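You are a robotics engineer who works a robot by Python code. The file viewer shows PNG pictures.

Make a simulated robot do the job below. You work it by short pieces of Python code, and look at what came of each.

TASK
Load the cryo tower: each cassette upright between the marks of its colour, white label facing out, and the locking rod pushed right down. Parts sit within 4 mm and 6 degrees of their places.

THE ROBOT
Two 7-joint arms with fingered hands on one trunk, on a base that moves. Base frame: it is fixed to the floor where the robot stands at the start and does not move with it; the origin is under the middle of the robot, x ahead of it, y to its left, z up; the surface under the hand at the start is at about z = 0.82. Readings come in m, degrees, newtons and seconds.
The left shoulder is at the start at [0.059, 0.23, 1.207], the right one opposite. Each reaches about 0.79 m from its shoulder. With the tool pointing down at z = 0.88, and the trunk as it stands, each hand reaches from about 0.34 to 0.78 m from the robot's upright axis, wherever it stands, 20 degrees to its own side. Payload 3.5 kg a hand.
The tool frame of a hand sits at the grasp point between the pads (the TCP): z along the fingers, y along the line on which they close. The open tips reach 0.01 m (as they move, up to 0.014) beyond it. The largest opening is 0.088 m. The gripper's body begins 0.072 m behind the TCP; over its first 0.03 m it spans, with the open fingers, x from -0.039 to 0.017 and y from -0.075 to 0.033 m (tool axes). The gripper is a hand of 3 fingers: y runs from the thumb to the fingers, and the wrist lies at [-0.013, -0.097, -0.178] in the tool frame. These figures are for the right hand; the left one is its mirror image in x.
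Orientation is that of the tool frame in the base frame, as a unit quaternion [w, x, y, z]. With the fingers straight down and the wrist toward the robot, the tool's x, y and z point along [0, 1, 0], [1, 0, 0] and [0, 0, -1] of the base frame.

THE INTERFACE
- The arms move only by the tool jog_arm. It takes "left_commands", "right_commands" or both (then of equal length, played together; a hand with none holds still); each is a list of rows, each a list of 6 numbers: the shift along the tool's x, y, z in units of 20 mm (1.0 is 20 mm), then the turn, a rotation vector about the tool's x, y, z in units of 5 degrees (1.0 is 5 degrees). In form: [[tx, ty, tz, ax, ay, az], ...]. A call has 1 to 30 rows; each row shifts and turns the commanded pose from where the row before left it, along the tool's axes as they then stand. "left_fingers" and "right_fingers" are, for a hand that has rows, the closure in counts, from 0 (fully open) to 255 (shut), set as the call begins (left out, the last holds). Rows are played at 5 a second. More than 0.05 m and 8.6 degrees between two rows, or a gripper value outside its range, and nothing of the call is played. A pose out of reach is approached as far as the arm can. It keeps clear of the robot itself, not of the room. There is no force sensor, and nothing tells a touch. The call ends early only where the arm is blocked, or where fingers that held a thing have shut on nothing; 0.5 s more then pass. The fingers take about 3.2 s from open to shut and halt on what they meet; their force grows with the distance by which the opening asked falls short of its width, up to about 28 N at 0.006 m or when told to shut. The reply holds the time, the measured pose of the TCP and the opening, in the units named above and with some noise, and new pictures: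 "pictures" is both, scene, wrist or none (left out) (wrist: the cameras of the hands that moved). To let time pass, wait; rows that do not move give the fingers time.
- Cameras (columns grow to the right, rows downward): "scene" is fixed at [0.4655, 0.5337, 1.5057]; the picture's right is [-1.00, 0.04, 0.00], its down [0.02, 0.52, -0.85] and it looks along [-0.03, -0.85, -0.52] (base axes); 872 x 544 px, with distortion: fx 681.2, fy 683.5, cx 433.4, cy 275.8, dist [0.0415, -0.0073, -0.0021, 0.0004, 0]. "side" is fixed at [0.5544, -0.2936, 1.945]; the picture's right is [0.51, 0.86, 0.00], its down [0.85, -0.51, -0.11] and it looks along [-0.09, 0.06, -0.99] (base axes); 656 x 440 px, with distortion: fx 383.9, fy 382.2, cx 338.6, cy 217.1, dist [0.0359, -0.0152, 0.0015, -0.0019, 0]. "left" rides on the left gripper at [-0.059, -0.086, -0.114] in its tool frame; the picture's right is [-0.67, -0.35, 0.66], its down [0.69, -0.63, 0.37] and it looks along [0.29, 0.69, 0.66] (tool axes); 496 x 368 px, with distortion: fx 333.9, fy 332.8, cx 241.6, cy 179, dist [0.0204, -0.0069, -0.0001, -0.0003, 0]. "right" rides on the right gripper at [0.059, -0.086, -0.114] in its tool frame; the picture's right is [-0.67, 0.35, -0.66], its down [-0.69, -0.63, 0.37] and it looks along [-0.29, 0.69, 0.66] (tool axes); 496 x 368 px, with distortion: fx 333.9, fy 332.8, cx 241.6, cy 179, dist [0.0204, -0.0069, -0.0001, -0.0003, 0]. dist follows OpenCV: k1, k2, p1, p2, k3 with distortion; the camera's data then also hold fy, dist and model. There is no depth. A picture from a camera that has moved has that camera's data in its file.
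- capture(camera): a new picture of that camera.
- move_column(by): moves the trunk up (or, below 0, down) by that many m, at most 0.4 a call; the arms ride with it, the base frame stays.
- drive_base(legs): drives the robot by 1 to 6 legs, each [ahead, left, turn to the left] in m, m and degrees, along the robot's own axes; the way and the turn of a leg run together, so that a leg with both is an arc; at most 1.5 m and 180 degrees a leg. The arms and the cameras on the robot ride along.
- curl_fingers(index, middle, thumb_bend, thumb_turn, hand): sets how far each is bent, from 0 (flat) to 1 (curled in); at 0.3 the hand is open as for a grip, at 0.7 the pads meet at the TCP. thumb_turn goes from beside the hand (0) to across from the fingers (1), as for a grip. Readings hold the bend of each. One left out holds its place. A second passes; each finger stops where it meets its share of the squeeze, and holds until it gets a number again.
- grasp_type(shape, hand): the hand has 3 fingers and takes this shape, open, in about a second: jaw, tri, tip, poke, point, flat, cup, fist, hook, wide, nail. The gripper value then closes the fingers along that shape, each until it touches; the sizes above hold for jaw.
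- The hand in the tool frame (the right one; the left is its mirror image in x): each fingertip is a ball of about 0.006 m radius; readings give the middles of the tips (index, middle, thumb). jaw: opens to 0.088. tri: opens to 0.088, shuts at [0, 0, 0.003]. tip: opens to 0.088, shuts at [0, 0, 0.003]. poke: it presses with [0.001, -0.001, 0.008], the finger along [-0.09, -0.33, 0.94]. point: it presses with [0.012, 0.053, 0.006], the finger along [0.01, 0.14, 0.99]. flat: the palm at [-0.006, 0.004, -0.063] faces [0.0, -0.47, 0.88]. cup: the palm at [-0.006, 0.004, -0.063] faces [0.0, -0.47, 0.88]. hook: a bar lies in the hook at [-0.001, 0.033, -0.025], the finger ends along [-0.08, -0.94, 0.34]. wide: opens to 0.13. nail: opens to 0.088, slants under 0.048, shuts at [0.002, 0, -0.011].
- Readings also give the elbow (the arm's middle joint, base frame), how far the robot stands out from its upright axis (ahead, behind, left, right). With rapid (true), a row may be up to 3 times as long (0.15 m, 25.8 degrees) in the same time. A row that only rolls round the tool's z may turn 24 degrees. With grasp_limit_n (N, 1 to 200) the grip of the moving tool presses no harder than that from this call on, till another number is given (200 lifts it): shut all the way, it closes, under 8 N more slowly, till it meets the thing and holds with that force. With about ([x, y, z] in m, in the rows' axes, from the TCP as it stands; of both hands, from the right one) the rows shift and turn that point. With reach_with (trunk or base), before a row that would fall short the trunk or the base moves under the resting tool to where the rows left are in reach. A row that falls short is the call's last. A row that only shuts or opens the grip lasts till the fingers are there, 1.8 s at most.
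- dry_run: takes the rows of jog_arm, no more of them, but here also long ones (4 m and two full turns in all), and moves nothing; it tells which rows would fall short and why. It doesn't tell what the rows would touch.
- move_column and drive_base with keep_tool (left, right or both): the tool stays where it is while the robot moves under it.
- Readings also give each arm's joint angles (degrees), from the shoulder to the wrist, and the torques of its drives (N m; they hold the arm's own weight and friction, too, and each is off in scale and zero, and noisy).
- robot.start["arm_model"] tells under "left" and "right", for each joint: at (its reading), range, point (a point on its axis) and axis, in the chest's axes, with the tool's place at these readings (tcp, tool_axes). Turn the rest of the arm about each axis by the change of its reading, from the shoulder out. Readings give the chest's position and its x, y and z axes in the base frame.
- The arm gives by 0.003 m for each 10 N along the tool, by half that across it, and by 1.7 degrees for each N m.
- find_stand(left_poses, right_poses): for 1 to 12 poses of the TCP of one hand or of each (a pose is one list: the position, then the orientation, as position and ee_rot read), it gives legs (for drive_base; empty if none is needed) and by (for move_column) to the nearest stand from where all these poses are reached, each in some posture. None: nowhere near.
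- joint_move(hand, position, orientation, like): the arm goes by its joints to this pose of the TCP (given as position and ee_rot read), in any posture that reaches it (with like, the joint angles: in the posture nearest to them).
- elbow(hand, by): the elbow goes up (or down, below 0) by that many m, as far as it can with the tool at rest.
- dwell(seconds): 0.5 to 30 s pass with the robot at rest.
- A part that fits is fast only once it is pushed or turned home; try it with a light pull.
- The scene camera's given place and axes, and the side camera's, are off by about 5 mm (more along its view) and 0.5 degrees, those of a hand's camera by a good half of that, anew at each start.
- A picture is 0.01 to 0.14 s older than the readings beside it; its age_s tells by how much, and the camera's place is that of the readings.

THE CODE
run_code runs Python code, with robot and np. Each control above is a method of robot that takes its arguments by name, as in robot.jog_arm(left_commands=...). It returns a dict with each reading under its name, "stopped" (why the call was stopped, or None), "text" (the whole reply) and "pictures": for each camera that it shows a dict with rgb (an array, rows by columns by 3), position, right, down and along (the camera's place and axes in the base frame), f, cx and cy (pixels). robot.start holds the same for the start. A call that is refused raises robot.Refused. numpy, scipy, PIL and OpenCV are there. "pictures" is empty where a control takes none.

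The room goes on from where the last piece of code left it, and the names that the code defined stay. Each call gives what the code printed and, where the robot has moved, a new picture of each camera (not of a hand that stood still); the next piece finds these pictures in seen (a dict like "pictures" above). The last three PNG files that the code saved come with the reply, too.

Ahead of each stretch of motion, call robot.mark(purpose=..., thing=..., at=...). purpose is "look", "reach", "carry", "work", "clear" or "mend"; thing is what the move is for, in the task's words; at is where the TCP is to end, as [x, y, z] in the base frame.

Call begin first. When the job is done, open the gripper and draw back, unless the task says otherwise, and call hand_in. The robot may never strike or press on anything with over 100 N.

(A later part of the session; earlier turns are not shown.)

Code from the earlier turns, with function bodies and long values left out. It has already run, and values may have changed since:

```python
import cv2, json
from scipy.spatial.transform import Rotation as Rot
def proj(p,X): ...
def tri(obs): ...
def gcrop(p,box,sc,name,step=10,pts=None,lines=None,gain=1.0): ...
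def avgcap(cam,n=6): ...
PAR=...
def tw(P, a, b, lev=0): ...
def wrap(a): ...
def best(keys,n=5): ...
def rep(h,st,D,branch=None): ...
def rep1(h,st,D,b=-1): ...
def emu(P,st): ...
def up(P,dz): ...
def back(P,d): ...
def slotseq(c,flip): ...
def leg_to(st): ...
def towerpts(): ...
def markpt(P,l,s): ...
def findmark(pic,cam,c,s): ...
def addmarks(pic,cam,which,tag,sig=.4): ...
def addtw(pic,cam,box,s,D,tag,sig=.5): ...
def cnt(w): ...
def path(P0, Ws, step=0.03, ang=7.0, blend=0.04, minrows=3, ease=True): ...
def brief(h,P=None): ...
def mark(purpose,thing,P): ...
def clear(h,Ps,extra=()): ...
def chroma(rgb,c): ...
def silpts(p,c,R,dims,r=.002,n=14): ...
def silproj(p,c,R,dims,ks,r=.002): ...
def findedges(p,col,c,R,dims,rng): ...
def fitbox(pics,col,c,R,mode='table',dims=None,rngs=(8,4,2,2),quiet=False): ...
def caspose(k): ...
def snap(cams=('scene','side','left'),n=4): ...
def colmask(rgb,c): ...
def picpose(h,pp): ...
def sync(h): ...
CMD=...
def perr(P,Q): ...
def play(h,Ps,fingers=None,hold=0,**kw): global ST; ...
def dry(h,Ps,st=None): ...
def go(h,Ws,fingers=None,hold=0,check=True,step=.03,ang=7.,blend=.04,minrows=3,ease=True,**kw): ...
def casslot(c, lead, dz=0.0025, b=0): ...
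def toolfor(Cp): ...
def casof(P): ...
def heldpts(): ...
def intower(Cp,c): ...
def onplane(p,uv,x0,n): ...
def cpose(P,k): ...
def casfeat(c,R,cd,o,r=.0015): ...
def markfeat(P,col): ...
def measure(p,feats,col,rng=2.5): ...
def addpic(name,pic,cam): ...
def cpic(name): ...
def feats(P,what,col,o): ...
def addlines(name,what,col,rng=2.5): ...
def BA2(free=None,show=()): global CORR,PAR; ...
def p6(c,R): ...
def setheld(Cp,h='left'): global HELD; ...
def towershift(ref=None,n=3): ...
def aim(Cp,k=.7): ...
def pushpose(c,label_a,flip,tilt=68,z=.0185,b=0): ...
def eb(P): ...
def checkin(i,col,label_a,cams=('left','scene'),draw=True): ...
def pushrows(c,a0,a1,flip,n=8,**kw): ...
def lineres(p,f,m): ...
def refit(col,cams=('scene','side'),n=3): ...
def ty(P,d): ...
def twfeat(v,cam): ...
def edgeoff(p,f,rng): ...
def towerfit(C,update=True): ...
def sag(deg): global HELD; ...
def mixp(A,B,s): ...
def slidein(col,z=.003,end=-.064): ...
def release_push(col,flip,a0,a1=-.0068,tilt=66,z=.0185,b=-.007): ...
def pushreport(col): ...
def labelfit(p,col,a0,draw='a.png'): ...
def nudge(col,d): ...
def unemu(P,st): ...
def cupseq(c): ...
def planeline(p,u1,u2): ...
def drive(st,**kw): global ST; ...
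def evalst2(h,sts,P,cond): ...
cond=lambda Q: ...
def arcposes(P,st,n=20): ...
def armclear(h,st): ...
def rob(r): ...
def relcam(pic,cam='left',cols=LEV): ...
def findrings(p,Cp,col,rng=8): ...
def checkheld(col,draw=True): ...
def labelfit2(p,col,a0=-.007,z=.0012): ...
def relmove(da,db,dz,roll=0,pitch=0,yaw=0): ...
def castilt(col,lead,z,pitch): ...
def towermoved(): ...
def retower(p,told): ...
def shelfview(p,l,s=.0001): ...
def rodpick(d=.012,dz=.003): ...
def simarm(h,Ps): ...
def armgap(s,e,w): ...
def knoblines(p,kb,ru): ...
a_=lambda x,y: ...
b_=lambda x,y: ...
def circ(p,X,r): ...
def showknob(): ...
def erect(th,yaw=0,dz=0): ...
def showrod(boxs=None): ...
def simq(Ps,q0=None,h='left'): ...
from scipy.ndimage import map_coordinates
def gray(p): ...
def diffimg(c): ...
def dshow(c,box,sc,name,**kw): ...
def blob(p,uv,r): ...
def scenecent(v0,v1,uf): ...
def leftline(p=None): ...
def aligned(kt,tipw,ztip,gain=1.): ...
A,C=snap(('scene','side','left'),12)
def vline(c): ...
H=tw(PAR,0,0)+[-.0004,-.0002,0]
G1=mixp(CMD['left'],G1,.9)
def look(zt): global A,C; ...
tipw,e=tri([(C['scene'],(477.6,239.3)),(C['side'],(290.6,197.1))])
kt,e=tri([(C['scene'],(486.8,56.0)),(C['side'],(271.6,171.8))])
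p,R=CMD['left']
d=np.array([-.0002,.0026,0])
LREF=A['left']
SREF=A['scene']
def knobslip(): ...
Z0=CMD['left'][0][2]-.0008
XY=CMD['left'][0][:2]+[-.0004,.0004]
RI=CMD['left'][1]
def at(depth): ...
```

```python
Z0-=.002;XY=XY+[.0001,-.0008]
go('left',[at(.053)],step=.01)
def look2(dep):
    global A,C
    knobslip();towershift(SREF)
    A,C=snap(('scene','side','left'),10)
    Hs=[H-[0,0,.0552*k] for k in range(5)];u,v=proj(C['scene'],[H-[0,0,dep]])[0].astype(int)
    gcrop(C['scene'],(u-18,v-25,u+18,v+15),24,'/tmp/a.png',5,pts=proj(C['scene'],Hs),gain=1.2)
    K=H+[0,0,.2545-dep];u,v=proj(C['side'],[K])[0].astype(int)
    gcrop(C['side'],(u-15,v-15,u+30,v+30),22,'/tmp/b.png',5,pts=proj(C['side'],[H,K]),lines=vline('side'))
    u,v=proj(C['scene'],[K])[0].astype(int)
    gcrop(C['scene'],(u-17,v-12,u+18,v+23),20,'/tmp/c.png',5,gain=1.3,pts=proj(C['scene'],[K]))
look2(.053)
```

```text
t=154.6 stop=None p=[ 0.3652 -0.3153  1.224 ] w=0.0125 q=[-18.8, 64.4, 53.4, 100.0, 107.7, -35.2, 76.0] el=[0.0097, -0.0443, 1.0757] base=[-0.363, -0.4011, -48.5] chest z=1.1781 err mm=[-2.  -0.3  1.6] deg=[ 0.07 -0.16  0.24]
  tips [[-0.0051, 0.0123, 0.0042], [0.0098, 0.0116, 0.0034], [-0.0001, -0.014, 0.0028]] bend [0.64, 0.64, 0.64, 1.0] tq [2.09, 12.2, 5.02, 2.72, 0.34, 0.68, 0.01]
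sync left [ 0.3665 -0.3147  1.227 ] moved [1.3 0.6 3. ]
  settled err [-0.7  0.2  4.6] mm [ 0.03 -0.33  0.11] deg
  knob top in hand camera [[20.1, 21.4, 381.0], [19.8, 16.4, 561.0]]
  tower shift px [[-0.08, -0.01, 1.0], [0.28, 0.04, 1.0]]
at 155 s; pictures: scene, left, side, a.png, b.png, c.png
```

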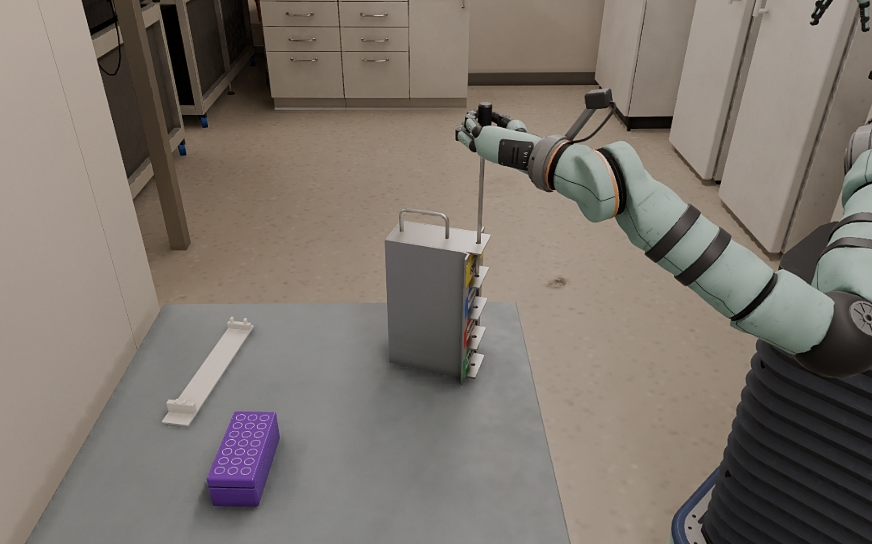

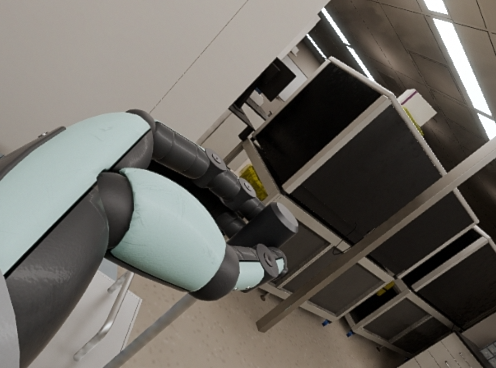

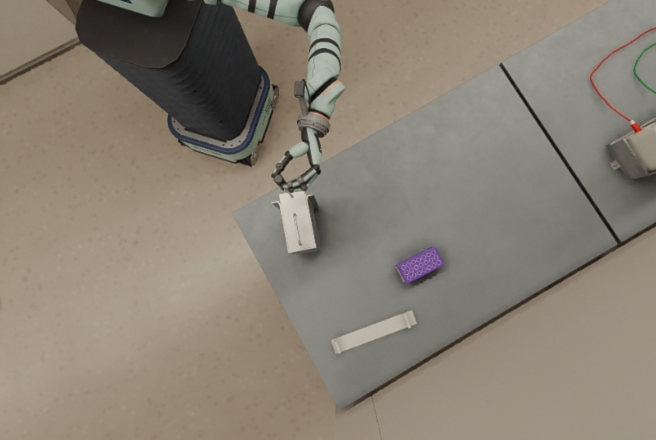

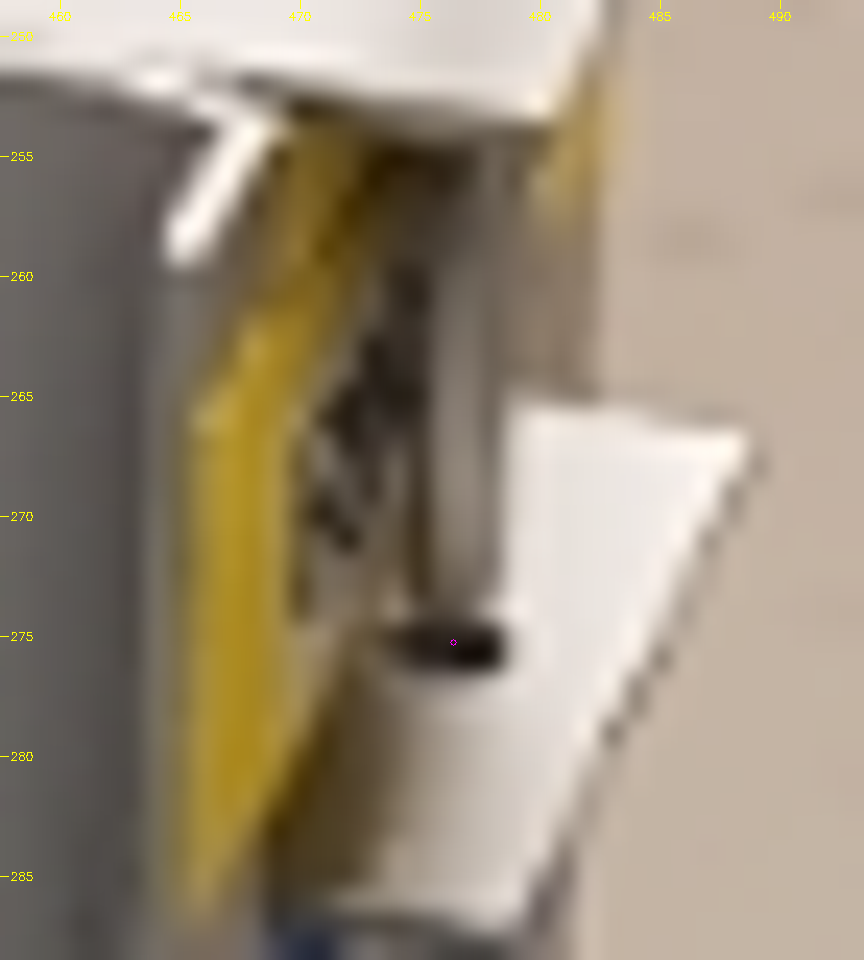

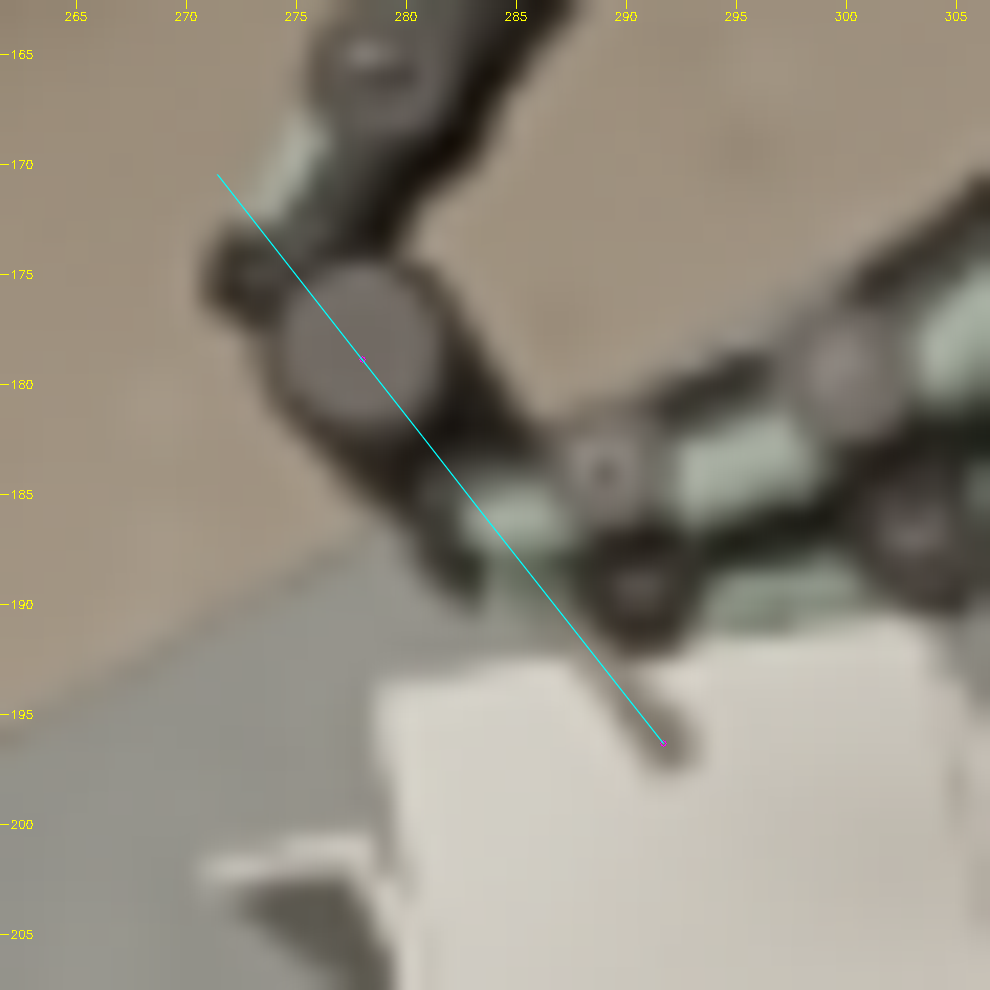

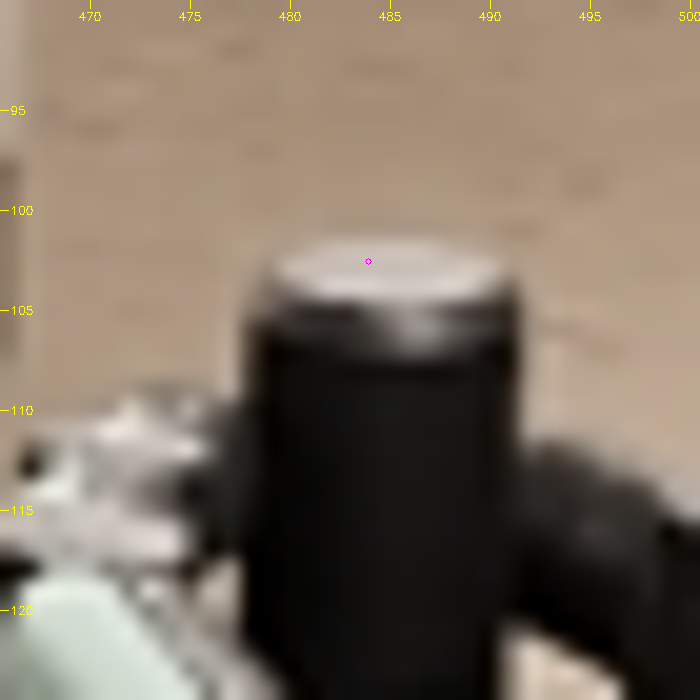

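```python
def kedge(p):
    g=gray(p);s=np.linspace(0,20,81);d=np.array([.74,-.67]);n=np.array([.67,.74])
    pr=np.mean([map_coordinates(g,[228+s*d[1]+k*n[1],270+s*d[0]+k*n[0]],order=1) for k in(-1,0,1,2,3)],0);th=(pr[:10].mean()+pr[-12:].mean())/2
    return s[np.argmax(pr>th)]
def knobslip():
    d=(kedge(avgcap('left',3))-kedge(LREF))/2.2;print('  knob slip mm',round(d,2));return d
print(kedge(LREF),knobslip())
XY=XY+[.0006,0]
play('left',[at(d) for d in(.0555,.058,.061)])
if abs(knobslip())<1:
    go('left',[at(.108)],step=.01);look2(.108)
else: look2(.061)
```

```text
knob slip mm 0.11
12.75 0.11363636363636363
t=155.6 stop=None p=[ 0.3647 -0.3158  1.2148] w=0.0125 q=[-18.2, 63.1, 52.7, 99.9, 108.1, -35.3, 74.2] el=[0.009, -0.0412, 1.0698] base=[-0.363, -0.4011, -48.5] chest z=1.1781 err mm=[-3.1 -0.8  0.4] deg=[ 0.14 -0.33  0.3 ]
  tips [[-0.0051, 0.0123, 0.0042], [0.0098, 0.0116, 0.0034], [-0.0001, -0.014, 0.0028]] bend [0.64, 0.64, 0.64, 1.0] tq [1.93, 12.19, 5.26, 3.2, 0.24, 0.65, -0.02]
sync left [ 0.3665 -0.3134  1.2165] moved [1.8 2.4 1.7]
  settled err [-1.3  1.6  2.1] mm [ 0.09 -0.26  0.17] deg
  knob slip mm 0.0
t=157.3 stop=None p=[ 0.3651 -0.3146  1.1696] w=0.0126 q=[-15.8, 56.7, 49.2, 100.1, 108.7, -34.9, 66.8] el=[-0.0016, -0.0552, 1.0381] base=[-0.363, -0.4011, -48.5] chest z=1.1781 err mm=[-2.7  0.4  2.2] deg=[ 0.14 -0.33  0.3 ]
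  tips [[-0.0051, 0.0123, 0.0042], [0.0098, 0.0116, 0.0034], [-0.0001, -0.014, 0.0028]] bend [0.64, 0.64, 0.64, 1.0] tq [1.01, 13.13, 5.0, 3.69, 0.25, 0.61, 0.02]
sync left [ 0.3658 -0.3129  1.1698] moved [0.7 1.7 0.2]
  settled err [-2.   2.1  2.4] mm [ 0.06 -0.29  0.17] deg
  knob slip mm 0.11
  tower shift px [[-0.04, -0.02, 1.0], [0.23, -0.23, 1.0]]
at 157 s; pictures: scene, left, side, a.png, b.png, c.png
```

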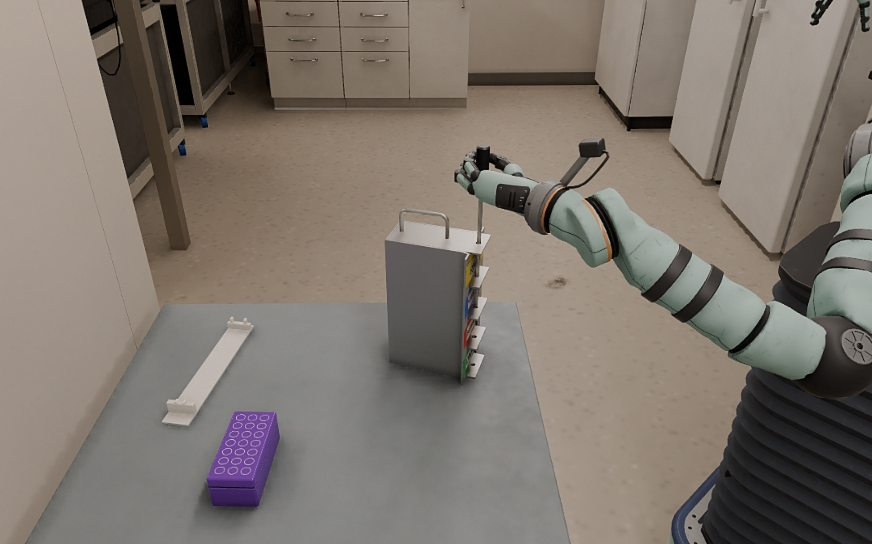

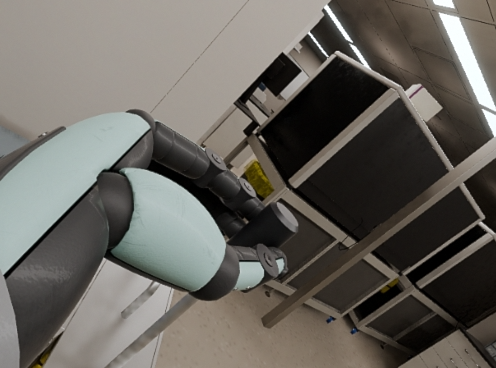

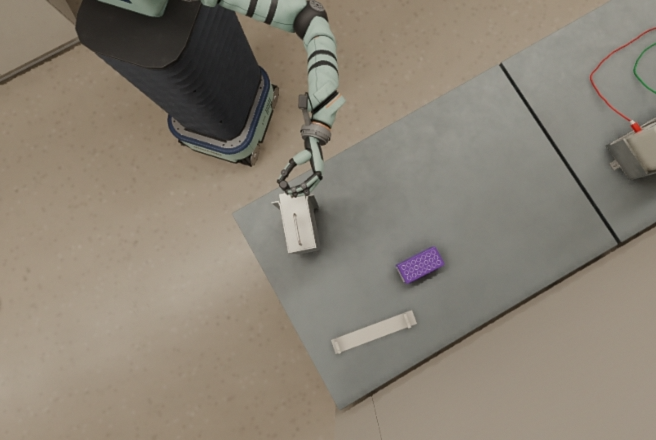

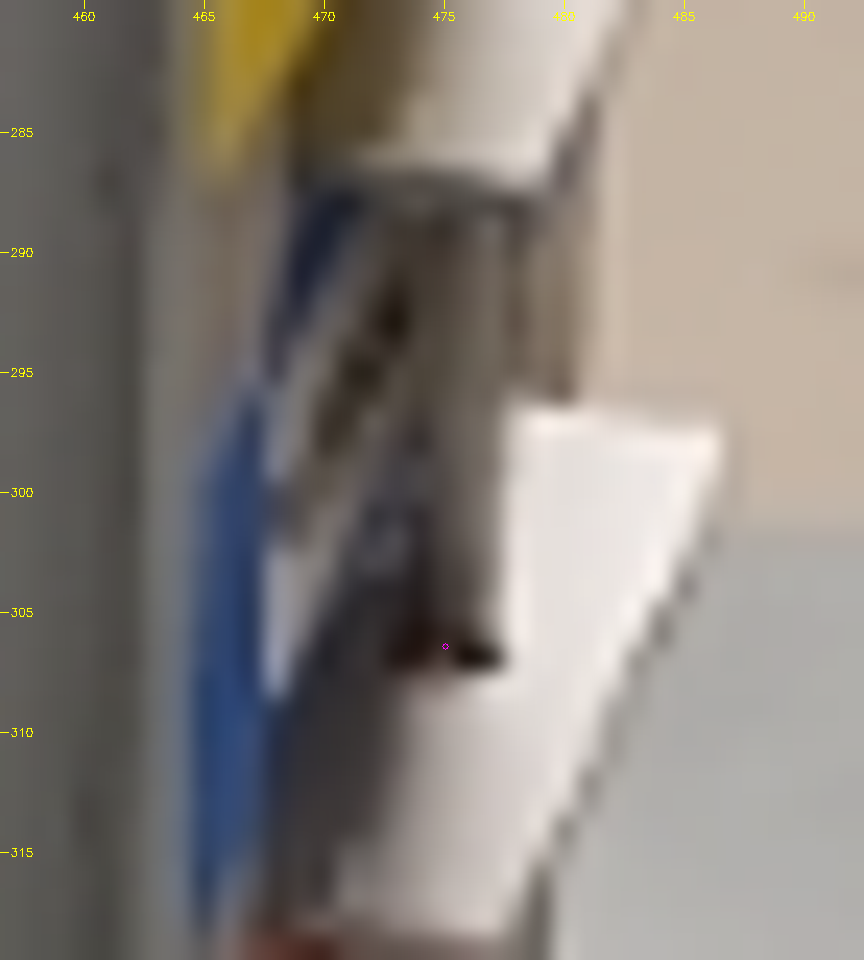

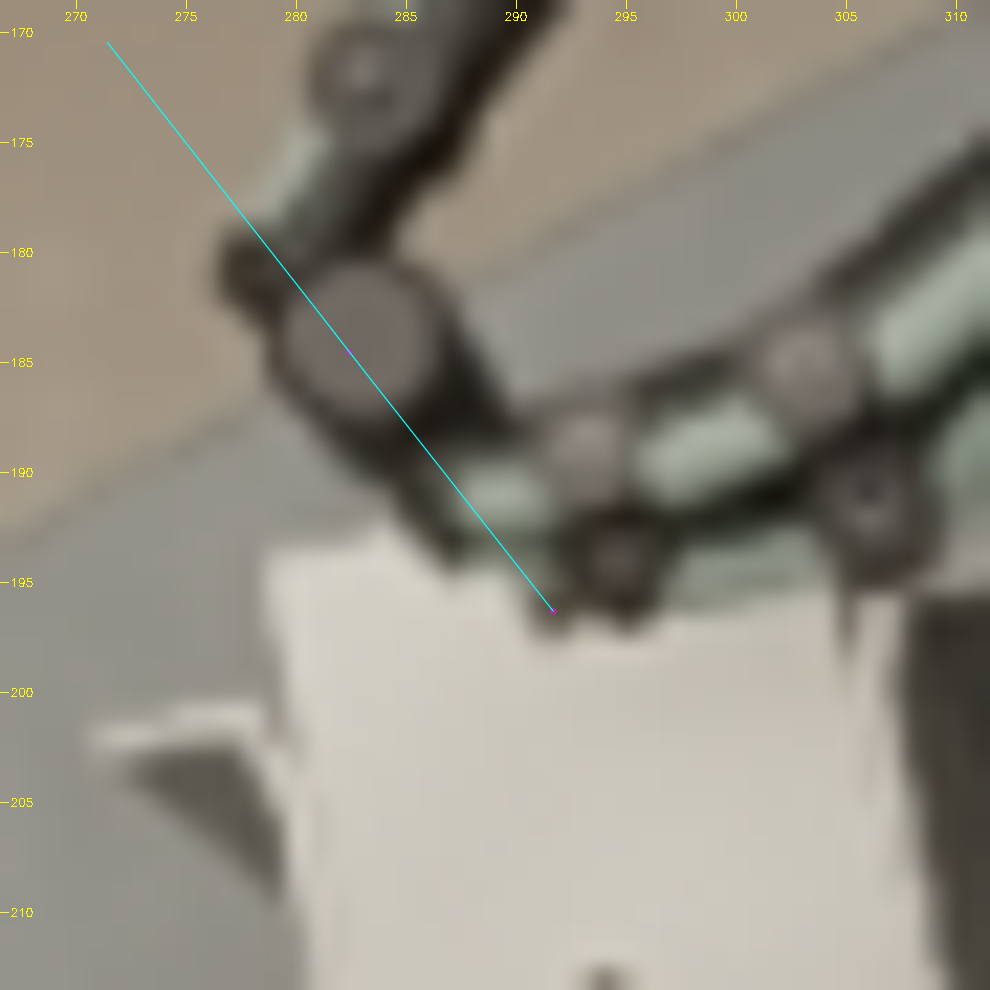

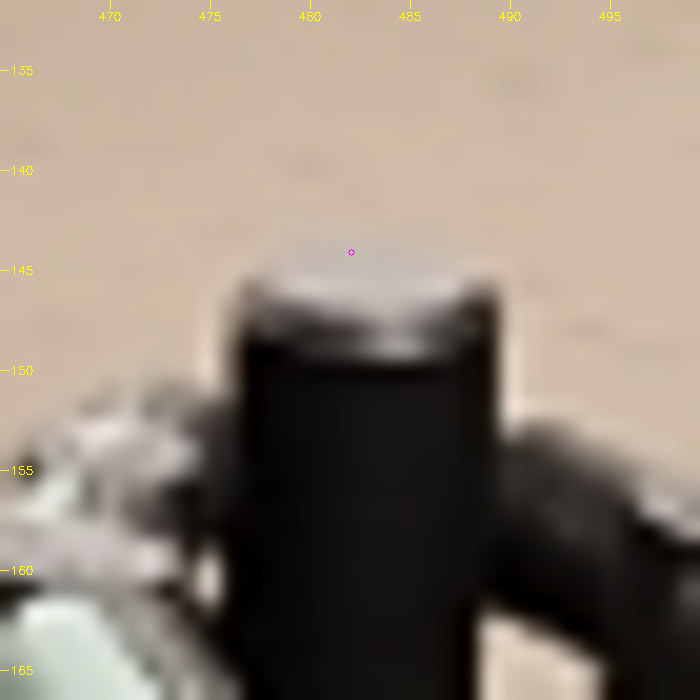

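```python
XY=XY+[.0009,-.0012]
play('left',[at(d) for d in(.110,.113,.116)])
ok=abs(knobslip())<1
if ok:
    play('left',[at(d) for d in(.120,.128,.138,.148,.157,.162,.165,.168,.171)]);look2(.171)
else: look2(.116)
```

```text
t=158.2 stop=None p=[ 0.3655 -0.3179  1.1612] w=0.0126 q=[-15.1, 55.8, 48.3, 100.0, 108.6, -34.8, 65.5] el=[-0.0013, -0.0578, 1.033] base=[-0.363, -0.4011, -48.5] chest z=1.178 err mm=[-3.2 -1.7  1.8] deg=[ 0.14 -0.33  0.3 ]
  tips [[-0.0051, 0.0123, 0.0042], [0.0098, 0.0116, 0.0034], [-0.0011, -0.0142, 0.0035]] bend [0.64, 0.64, 0.64, 1.0] tq [1.63, 12.36, 4.8, 3.32, 0.26, 0.67, 0.06]
sync left [ 0.3672 -0.3152  1.1618] moved [1.7 2.7 0.6]
  settled err [-1.5  0.9  2.4] mm [ 0.1  -0.29  0.17] deg
  knob slip mm 0.45
t=160.3 stop=None p=[ 0.3644 -0.317   1.107 ] w=0.0125 q=[-11.9, 47.8, 45.8, 98.1, 111.2, -36.6, 55.0] el=[-0.0143, -0.0769, 0.9952] base=[-0.363, -0.4011, -48.5] chest z=1.1781 err mm=[-4.3 -0.8  2.6] deg=[ 0.14 -0.33  0.3 ]
  tips [[-0.0051, 0.0123, 0.0042], [0.0098, 0.0116, 0.0034], [0.0002, -0.0135, 0.0034]] bend [0.64, 0.64, 0.64, 1.0] tq [1.98, 12.28, 4.43, 4.6, 0.39, 0.49, 0.03]
sync left [ 0.3667 -0.3164  1.1058] moved [ 2.3  0.6 -1.2]
  settled err [-2.  -0.2  1.5] mm [ 0.03 -0.24  0.2 ] deg
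  knob slip mm 0.34
  tower shift px [[-0.91, 0.38, 0.87], [-0.15, 0.03, 1.0]]
at 160 s; pictures: scene, left, side, a.png, b.png, c.png
```

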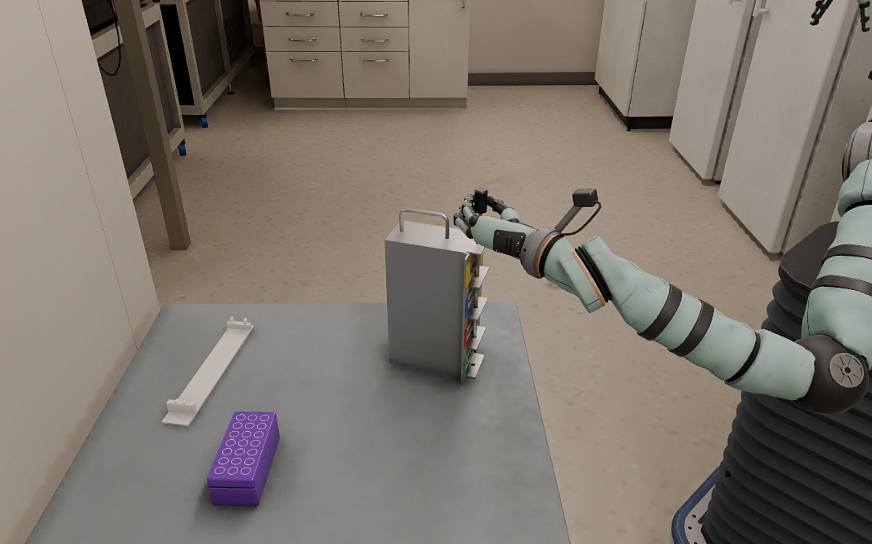

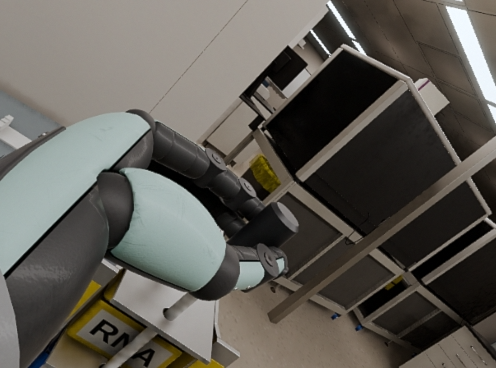

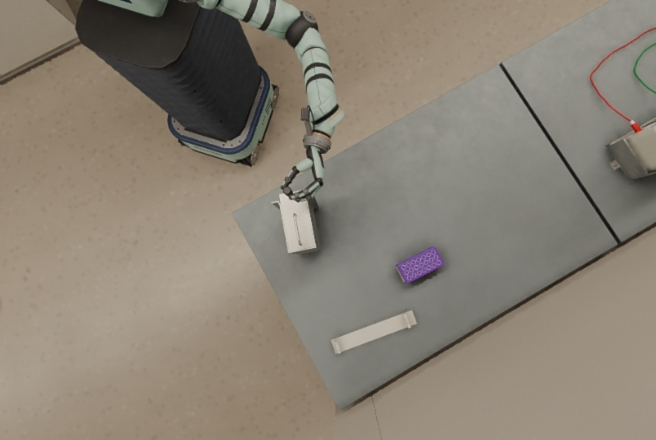

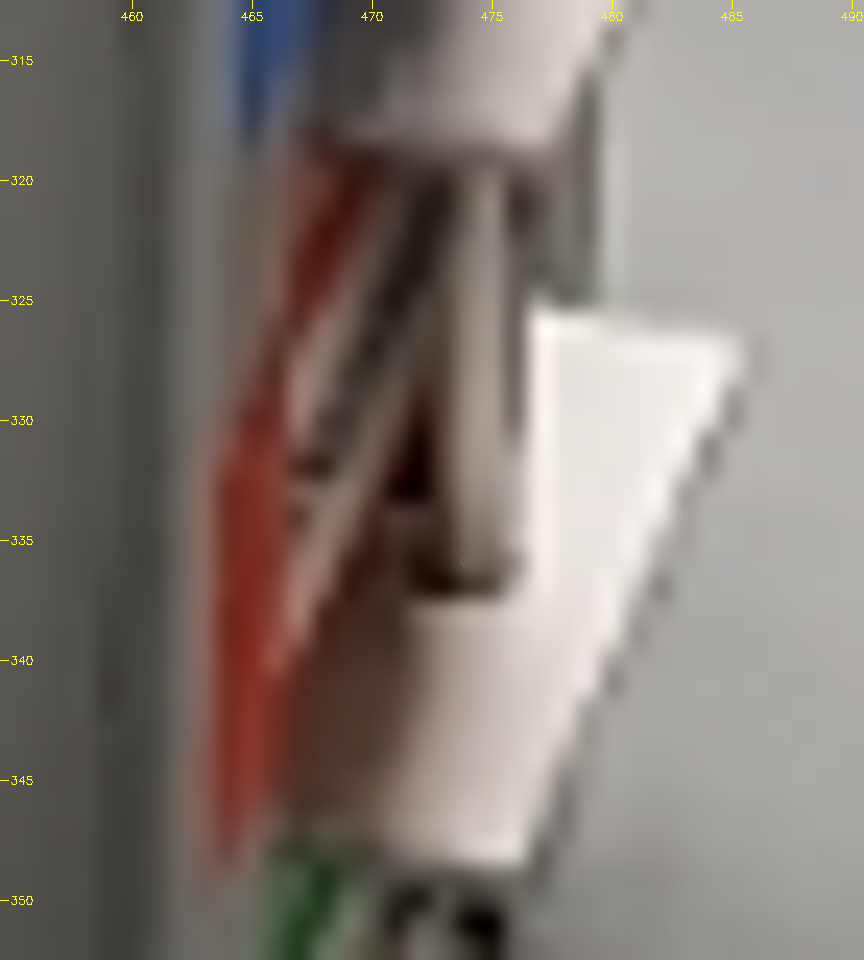

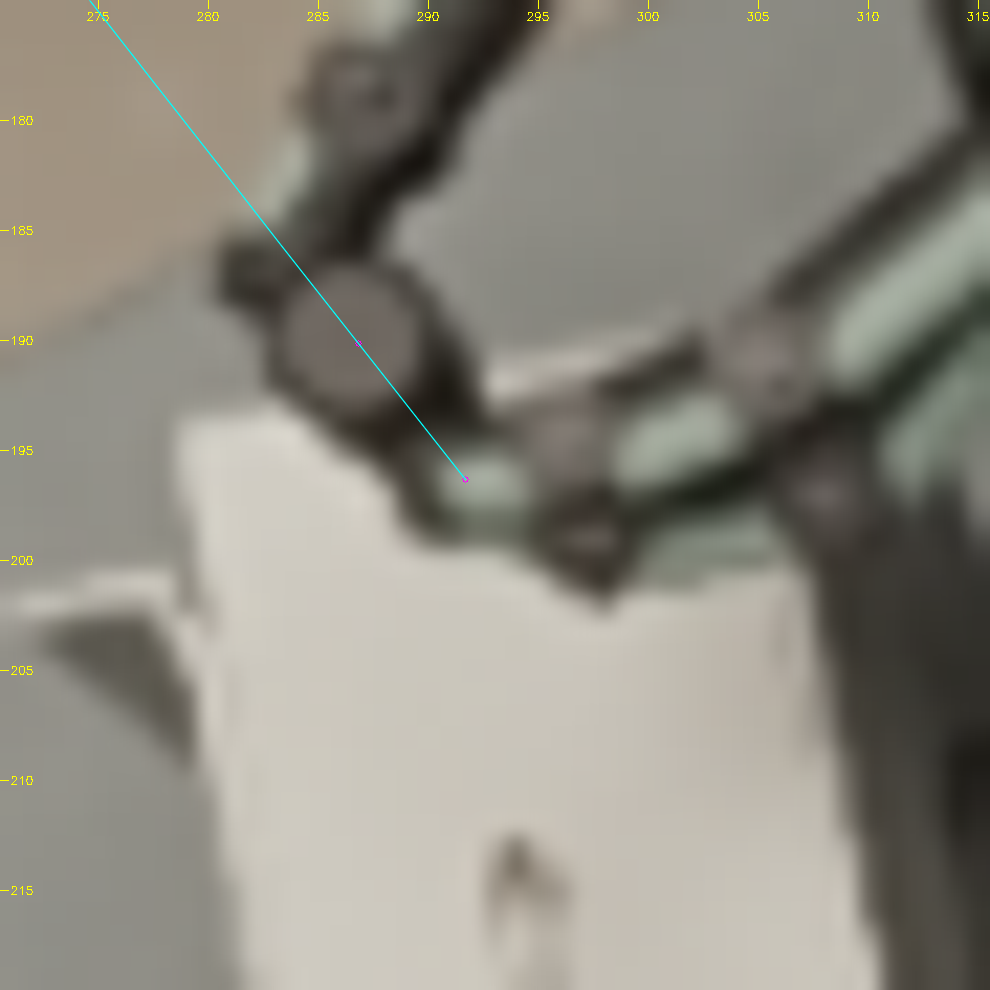

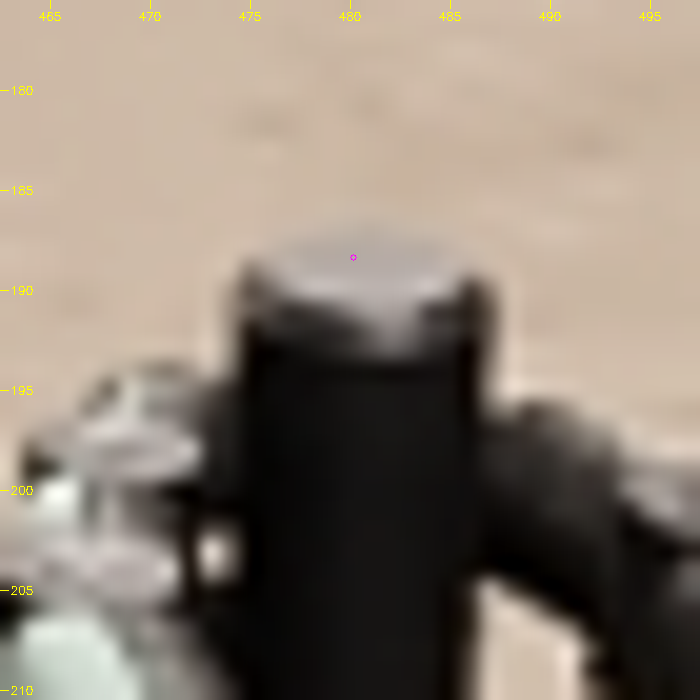

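```python
XY=XY+[.0008,.0004]
cg=np.array([0.001,-.001,.003])
def atp(depth,pitch):
    p,R=at(depth);R2=R@Rot.from_euler('y',pitch,degrees=True).as_matrix();return p+R@cg-R2@cg,R2
print(atp(.21,9)[1][:,2])
Ps=[atp(d,a) for d,a in((.174,.8),(.179,2.2),(.186,4.1),(.193,6),(.199,7.6),(.204,8.8),(.208,9.6),(.210,10))]
print(dry('left',Ps));print(simq(Ps)[0][-1])
play('left',Ps);knobslip();towershift(SREF)
A,C=snap(('scene','side','left'),6)
gcrop(C['left'],(120,160,340,368),5,'/tmp/a.png',20,gain=1.6)
gcrop(C['scene'],(430,195,540,295),9,'/tmp/b.png',10,gain=1.3)
gcrop(C['scene'],(455,340,495,385),20,'/tmp/c.png',5,gain=1.3)
```

```text
[ 0.1268 -0.9847 -0.1192]
every row is in reach
[-13.7281  50.2864  42.6336  95.8141 107.3818 -38.7127  54.0404]
t=162.4 stop=None p=[ 0.367  -0.3165  1.0677] w=0.0117 q=[-14.5, 50.3, 43.0, 96.8, 107.1, -38.2, 54.7] el=[-0.0154, -0.0669, 1.0082] base=[-0.363, -0.4011, -48.5] chest z=1.1781 err mm=[-2.6 -0.5  1.8] deg=[-0.05 -0.13  0.05]
  tips [[-0.0041, 0.0108, 0.0032], [0.0098, 0.0116, 0.0034], [0.0002, -0.0135, 0.0034]] bend [0.65, 0.65, 0.64, 1.0] tq [1.23, 12.59, 4.42, 4.21, 0.15, 0.68, -0.03]
sync left [ 0.37   -0.3152  1.069 ] moved [3.  1.3 1.3]
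  settled err [0.4 0.8 3.1] mm [ 0.07 -0.4   0.12] deg
  knob slip mm -1.82
  tower shift px [[-2.74, -0.32, 0.63], [0.24, 0.16, 1.0]]
at 162 s; pictures: scene, left, side, a.png, b.png, c.png
```

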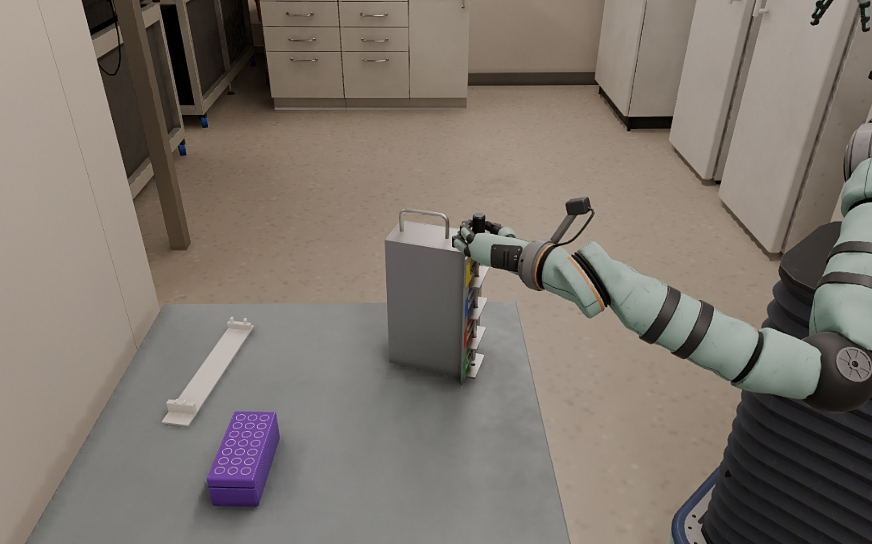

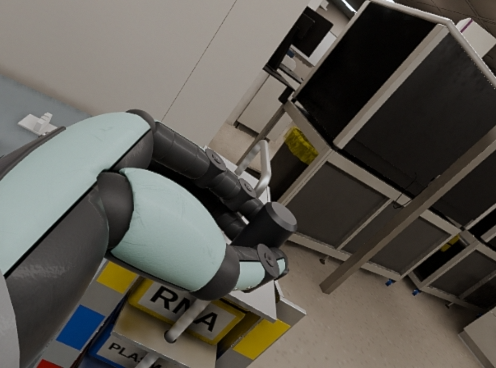

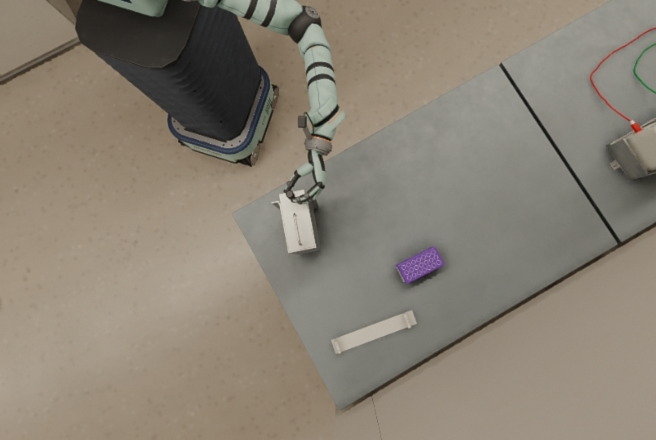

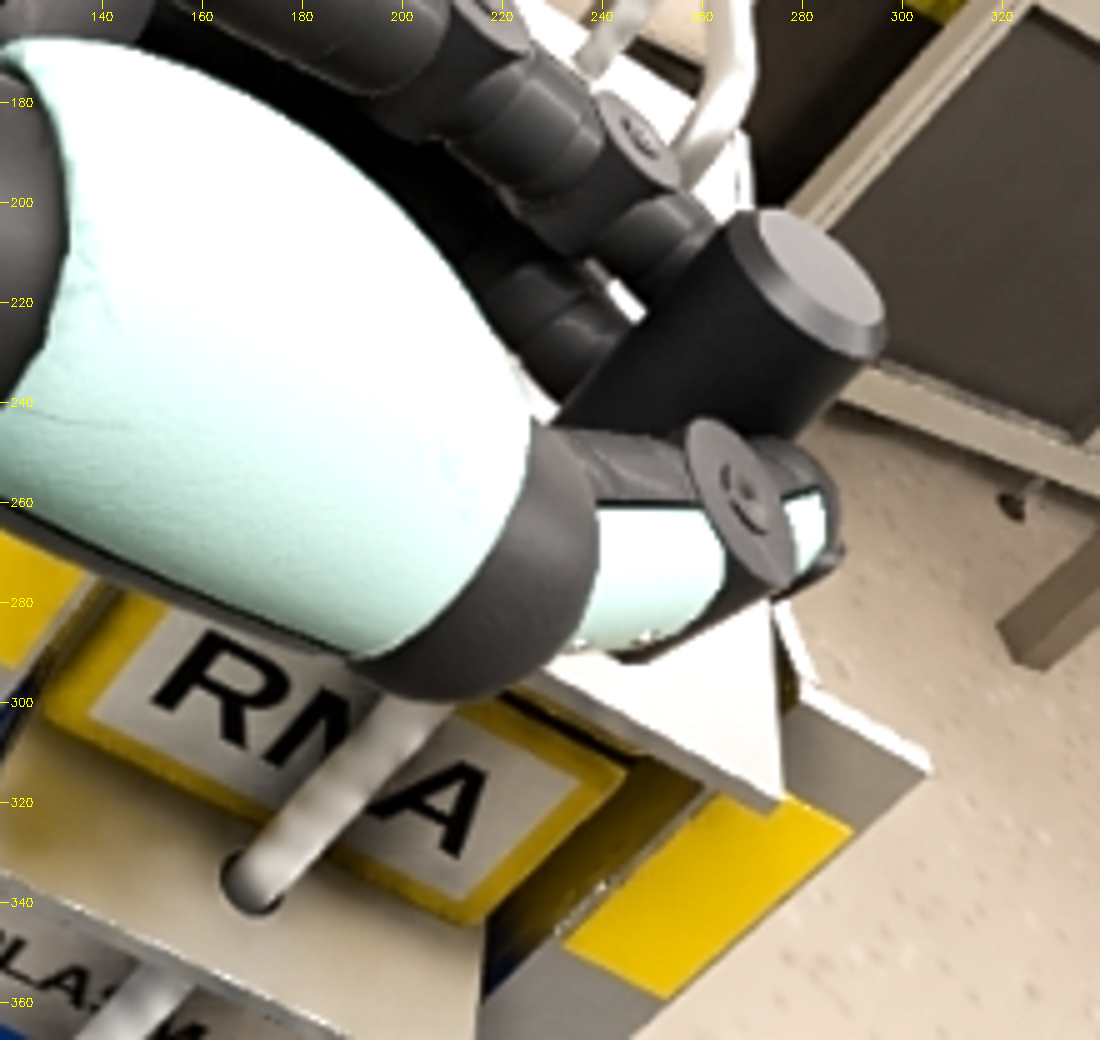

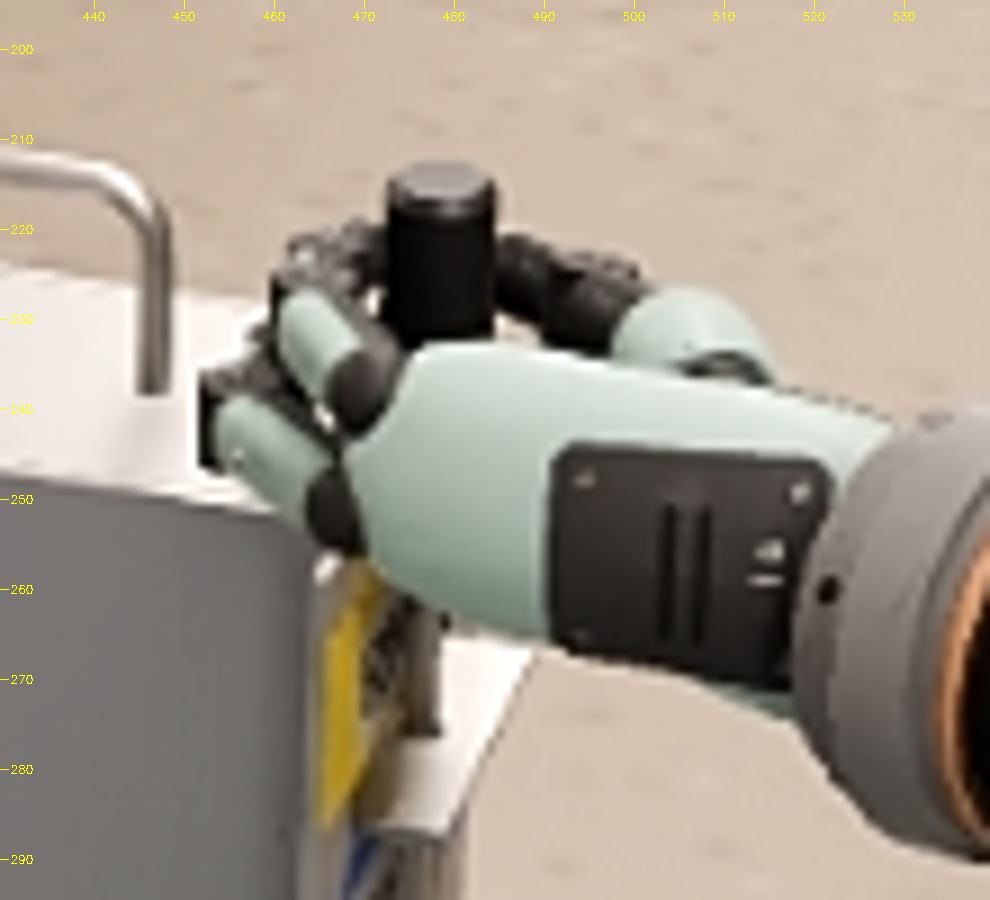

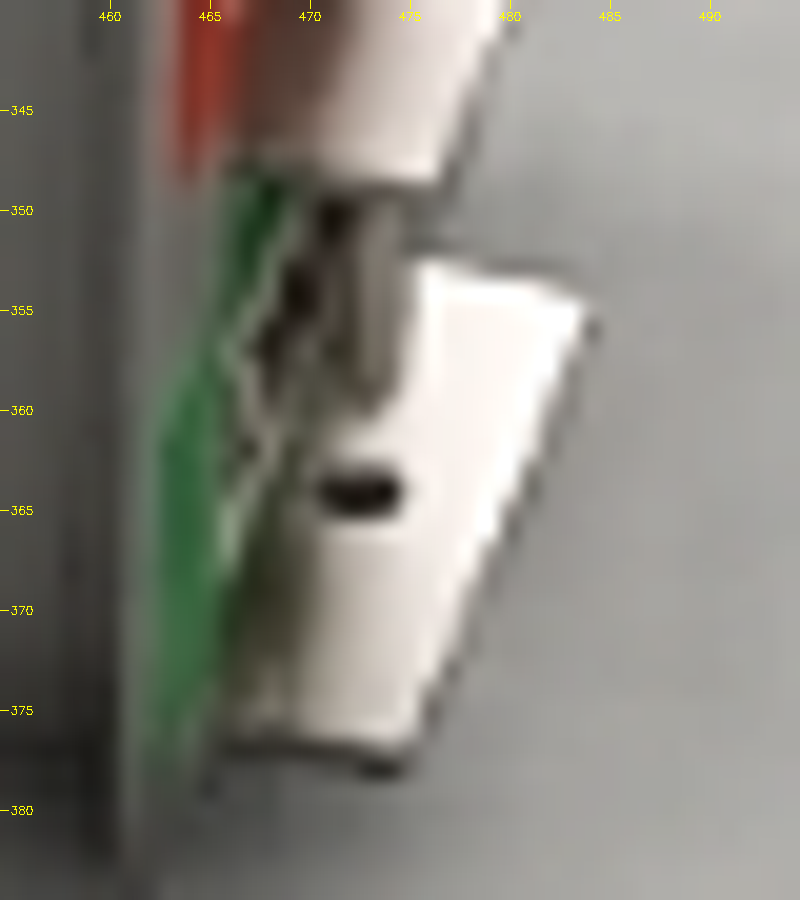

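```python
print(onplane(C['scene'],(478.7,214.5),H,np.array([0,1.,0]))-H, onplane(C['scene'],(472.7,360.3),H,np.array([0,1.,0]))-H,onplane(C['scene'],(472.5,364.1),H,np.array([0,1.,0]))-H)
XY=XY+[-.0006,0]
play('left',[atp(.213,10),atp(.2155,10)])
play('left',[],fingers=cnt(.026),hold=2)
A,C=snap(('scene','side','left'),6)
gcrop(C['left'],(120,160,340,368),5,'/tmp/a.png',20,gain=1.6)
gcrop(C['scene'],(430,195,540,295),9,'/tmp/b.png',10,gain=1.3,pts=proj(C['scene'],[H+[0,0,.03]]))
gcrop(C['scene'],(455,340,495,385),20,'/tmp/c.png',5,gain=1.3)
```

```text
[ 0.0004 -0.      0.044 ] [ 0.0001 -0.     -0.2136] [ 0.0002 -0.     -0.2213]
t=163.1 stop=None p=[ 0.3672 -0.317   1.0626] w=0.0117 q=[-14.3, 49.4, 42.8, 96.6, 107.3, -38.3, 53.5] el=[-0.018, -0.0652, 1.002] base=[-0.363, -0.4011, -48.5] chest z=1.178 err mm=[-1.8 -1.   2.2] deg=[-0.05 -0.13  0.05]
  tips [[-0.0049, 0.0111, 0.0038], [0.0098, 0.0116, 0.0034], [0.0002, -0.0135, 0.0034]] bend [0.65, 0.65, 0.64, 1.0] tq [1.63, 11.96, 4.39, 4.38, 0.28, 0.59, -0.02]
sync left [ 0.3683 -0.3148  1.0626] moved [1.1 2.2 0. ]
  settled err [-0.6  1.2  2.2] mm [ 0.01 -0.23  0.09] deg
t=164.7 stop=None p=[ 0.3671 -0.3173  1.0627] w=0.0261 q=[-14.4, 49.5, 42.8, 96.6, 107.2, -38.3, 53.6] el=[-0.018, -0.0652, 1.002] base=[-0.363, -0.4011, -48.5] chest z=1.1781 err mm=[-1.9 -1.3  2.3] deg=[ 0.06 -0.13  0.16]
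  tips [[-0.0052, 0.0186, 0.004], [0.0094, 0.019, 0.0037], [0.0007, -0.0204, 0.002]] bend [0.58, 0.58, 0.57, 1.0] tq [1.27, 12.16, 4.71, 4.35, 0.26, 0.56, -0.02]
sync left [ 0.3682 -0.3151  1.0628] moved [1.1 2.2 0.1]
  settled err [-0.8  0.8  2.4] mm [ 0.07 -0.19  0.1 ] deg
at 165 s; pictures: scene, left, side, a.png, b.png, c.png
```

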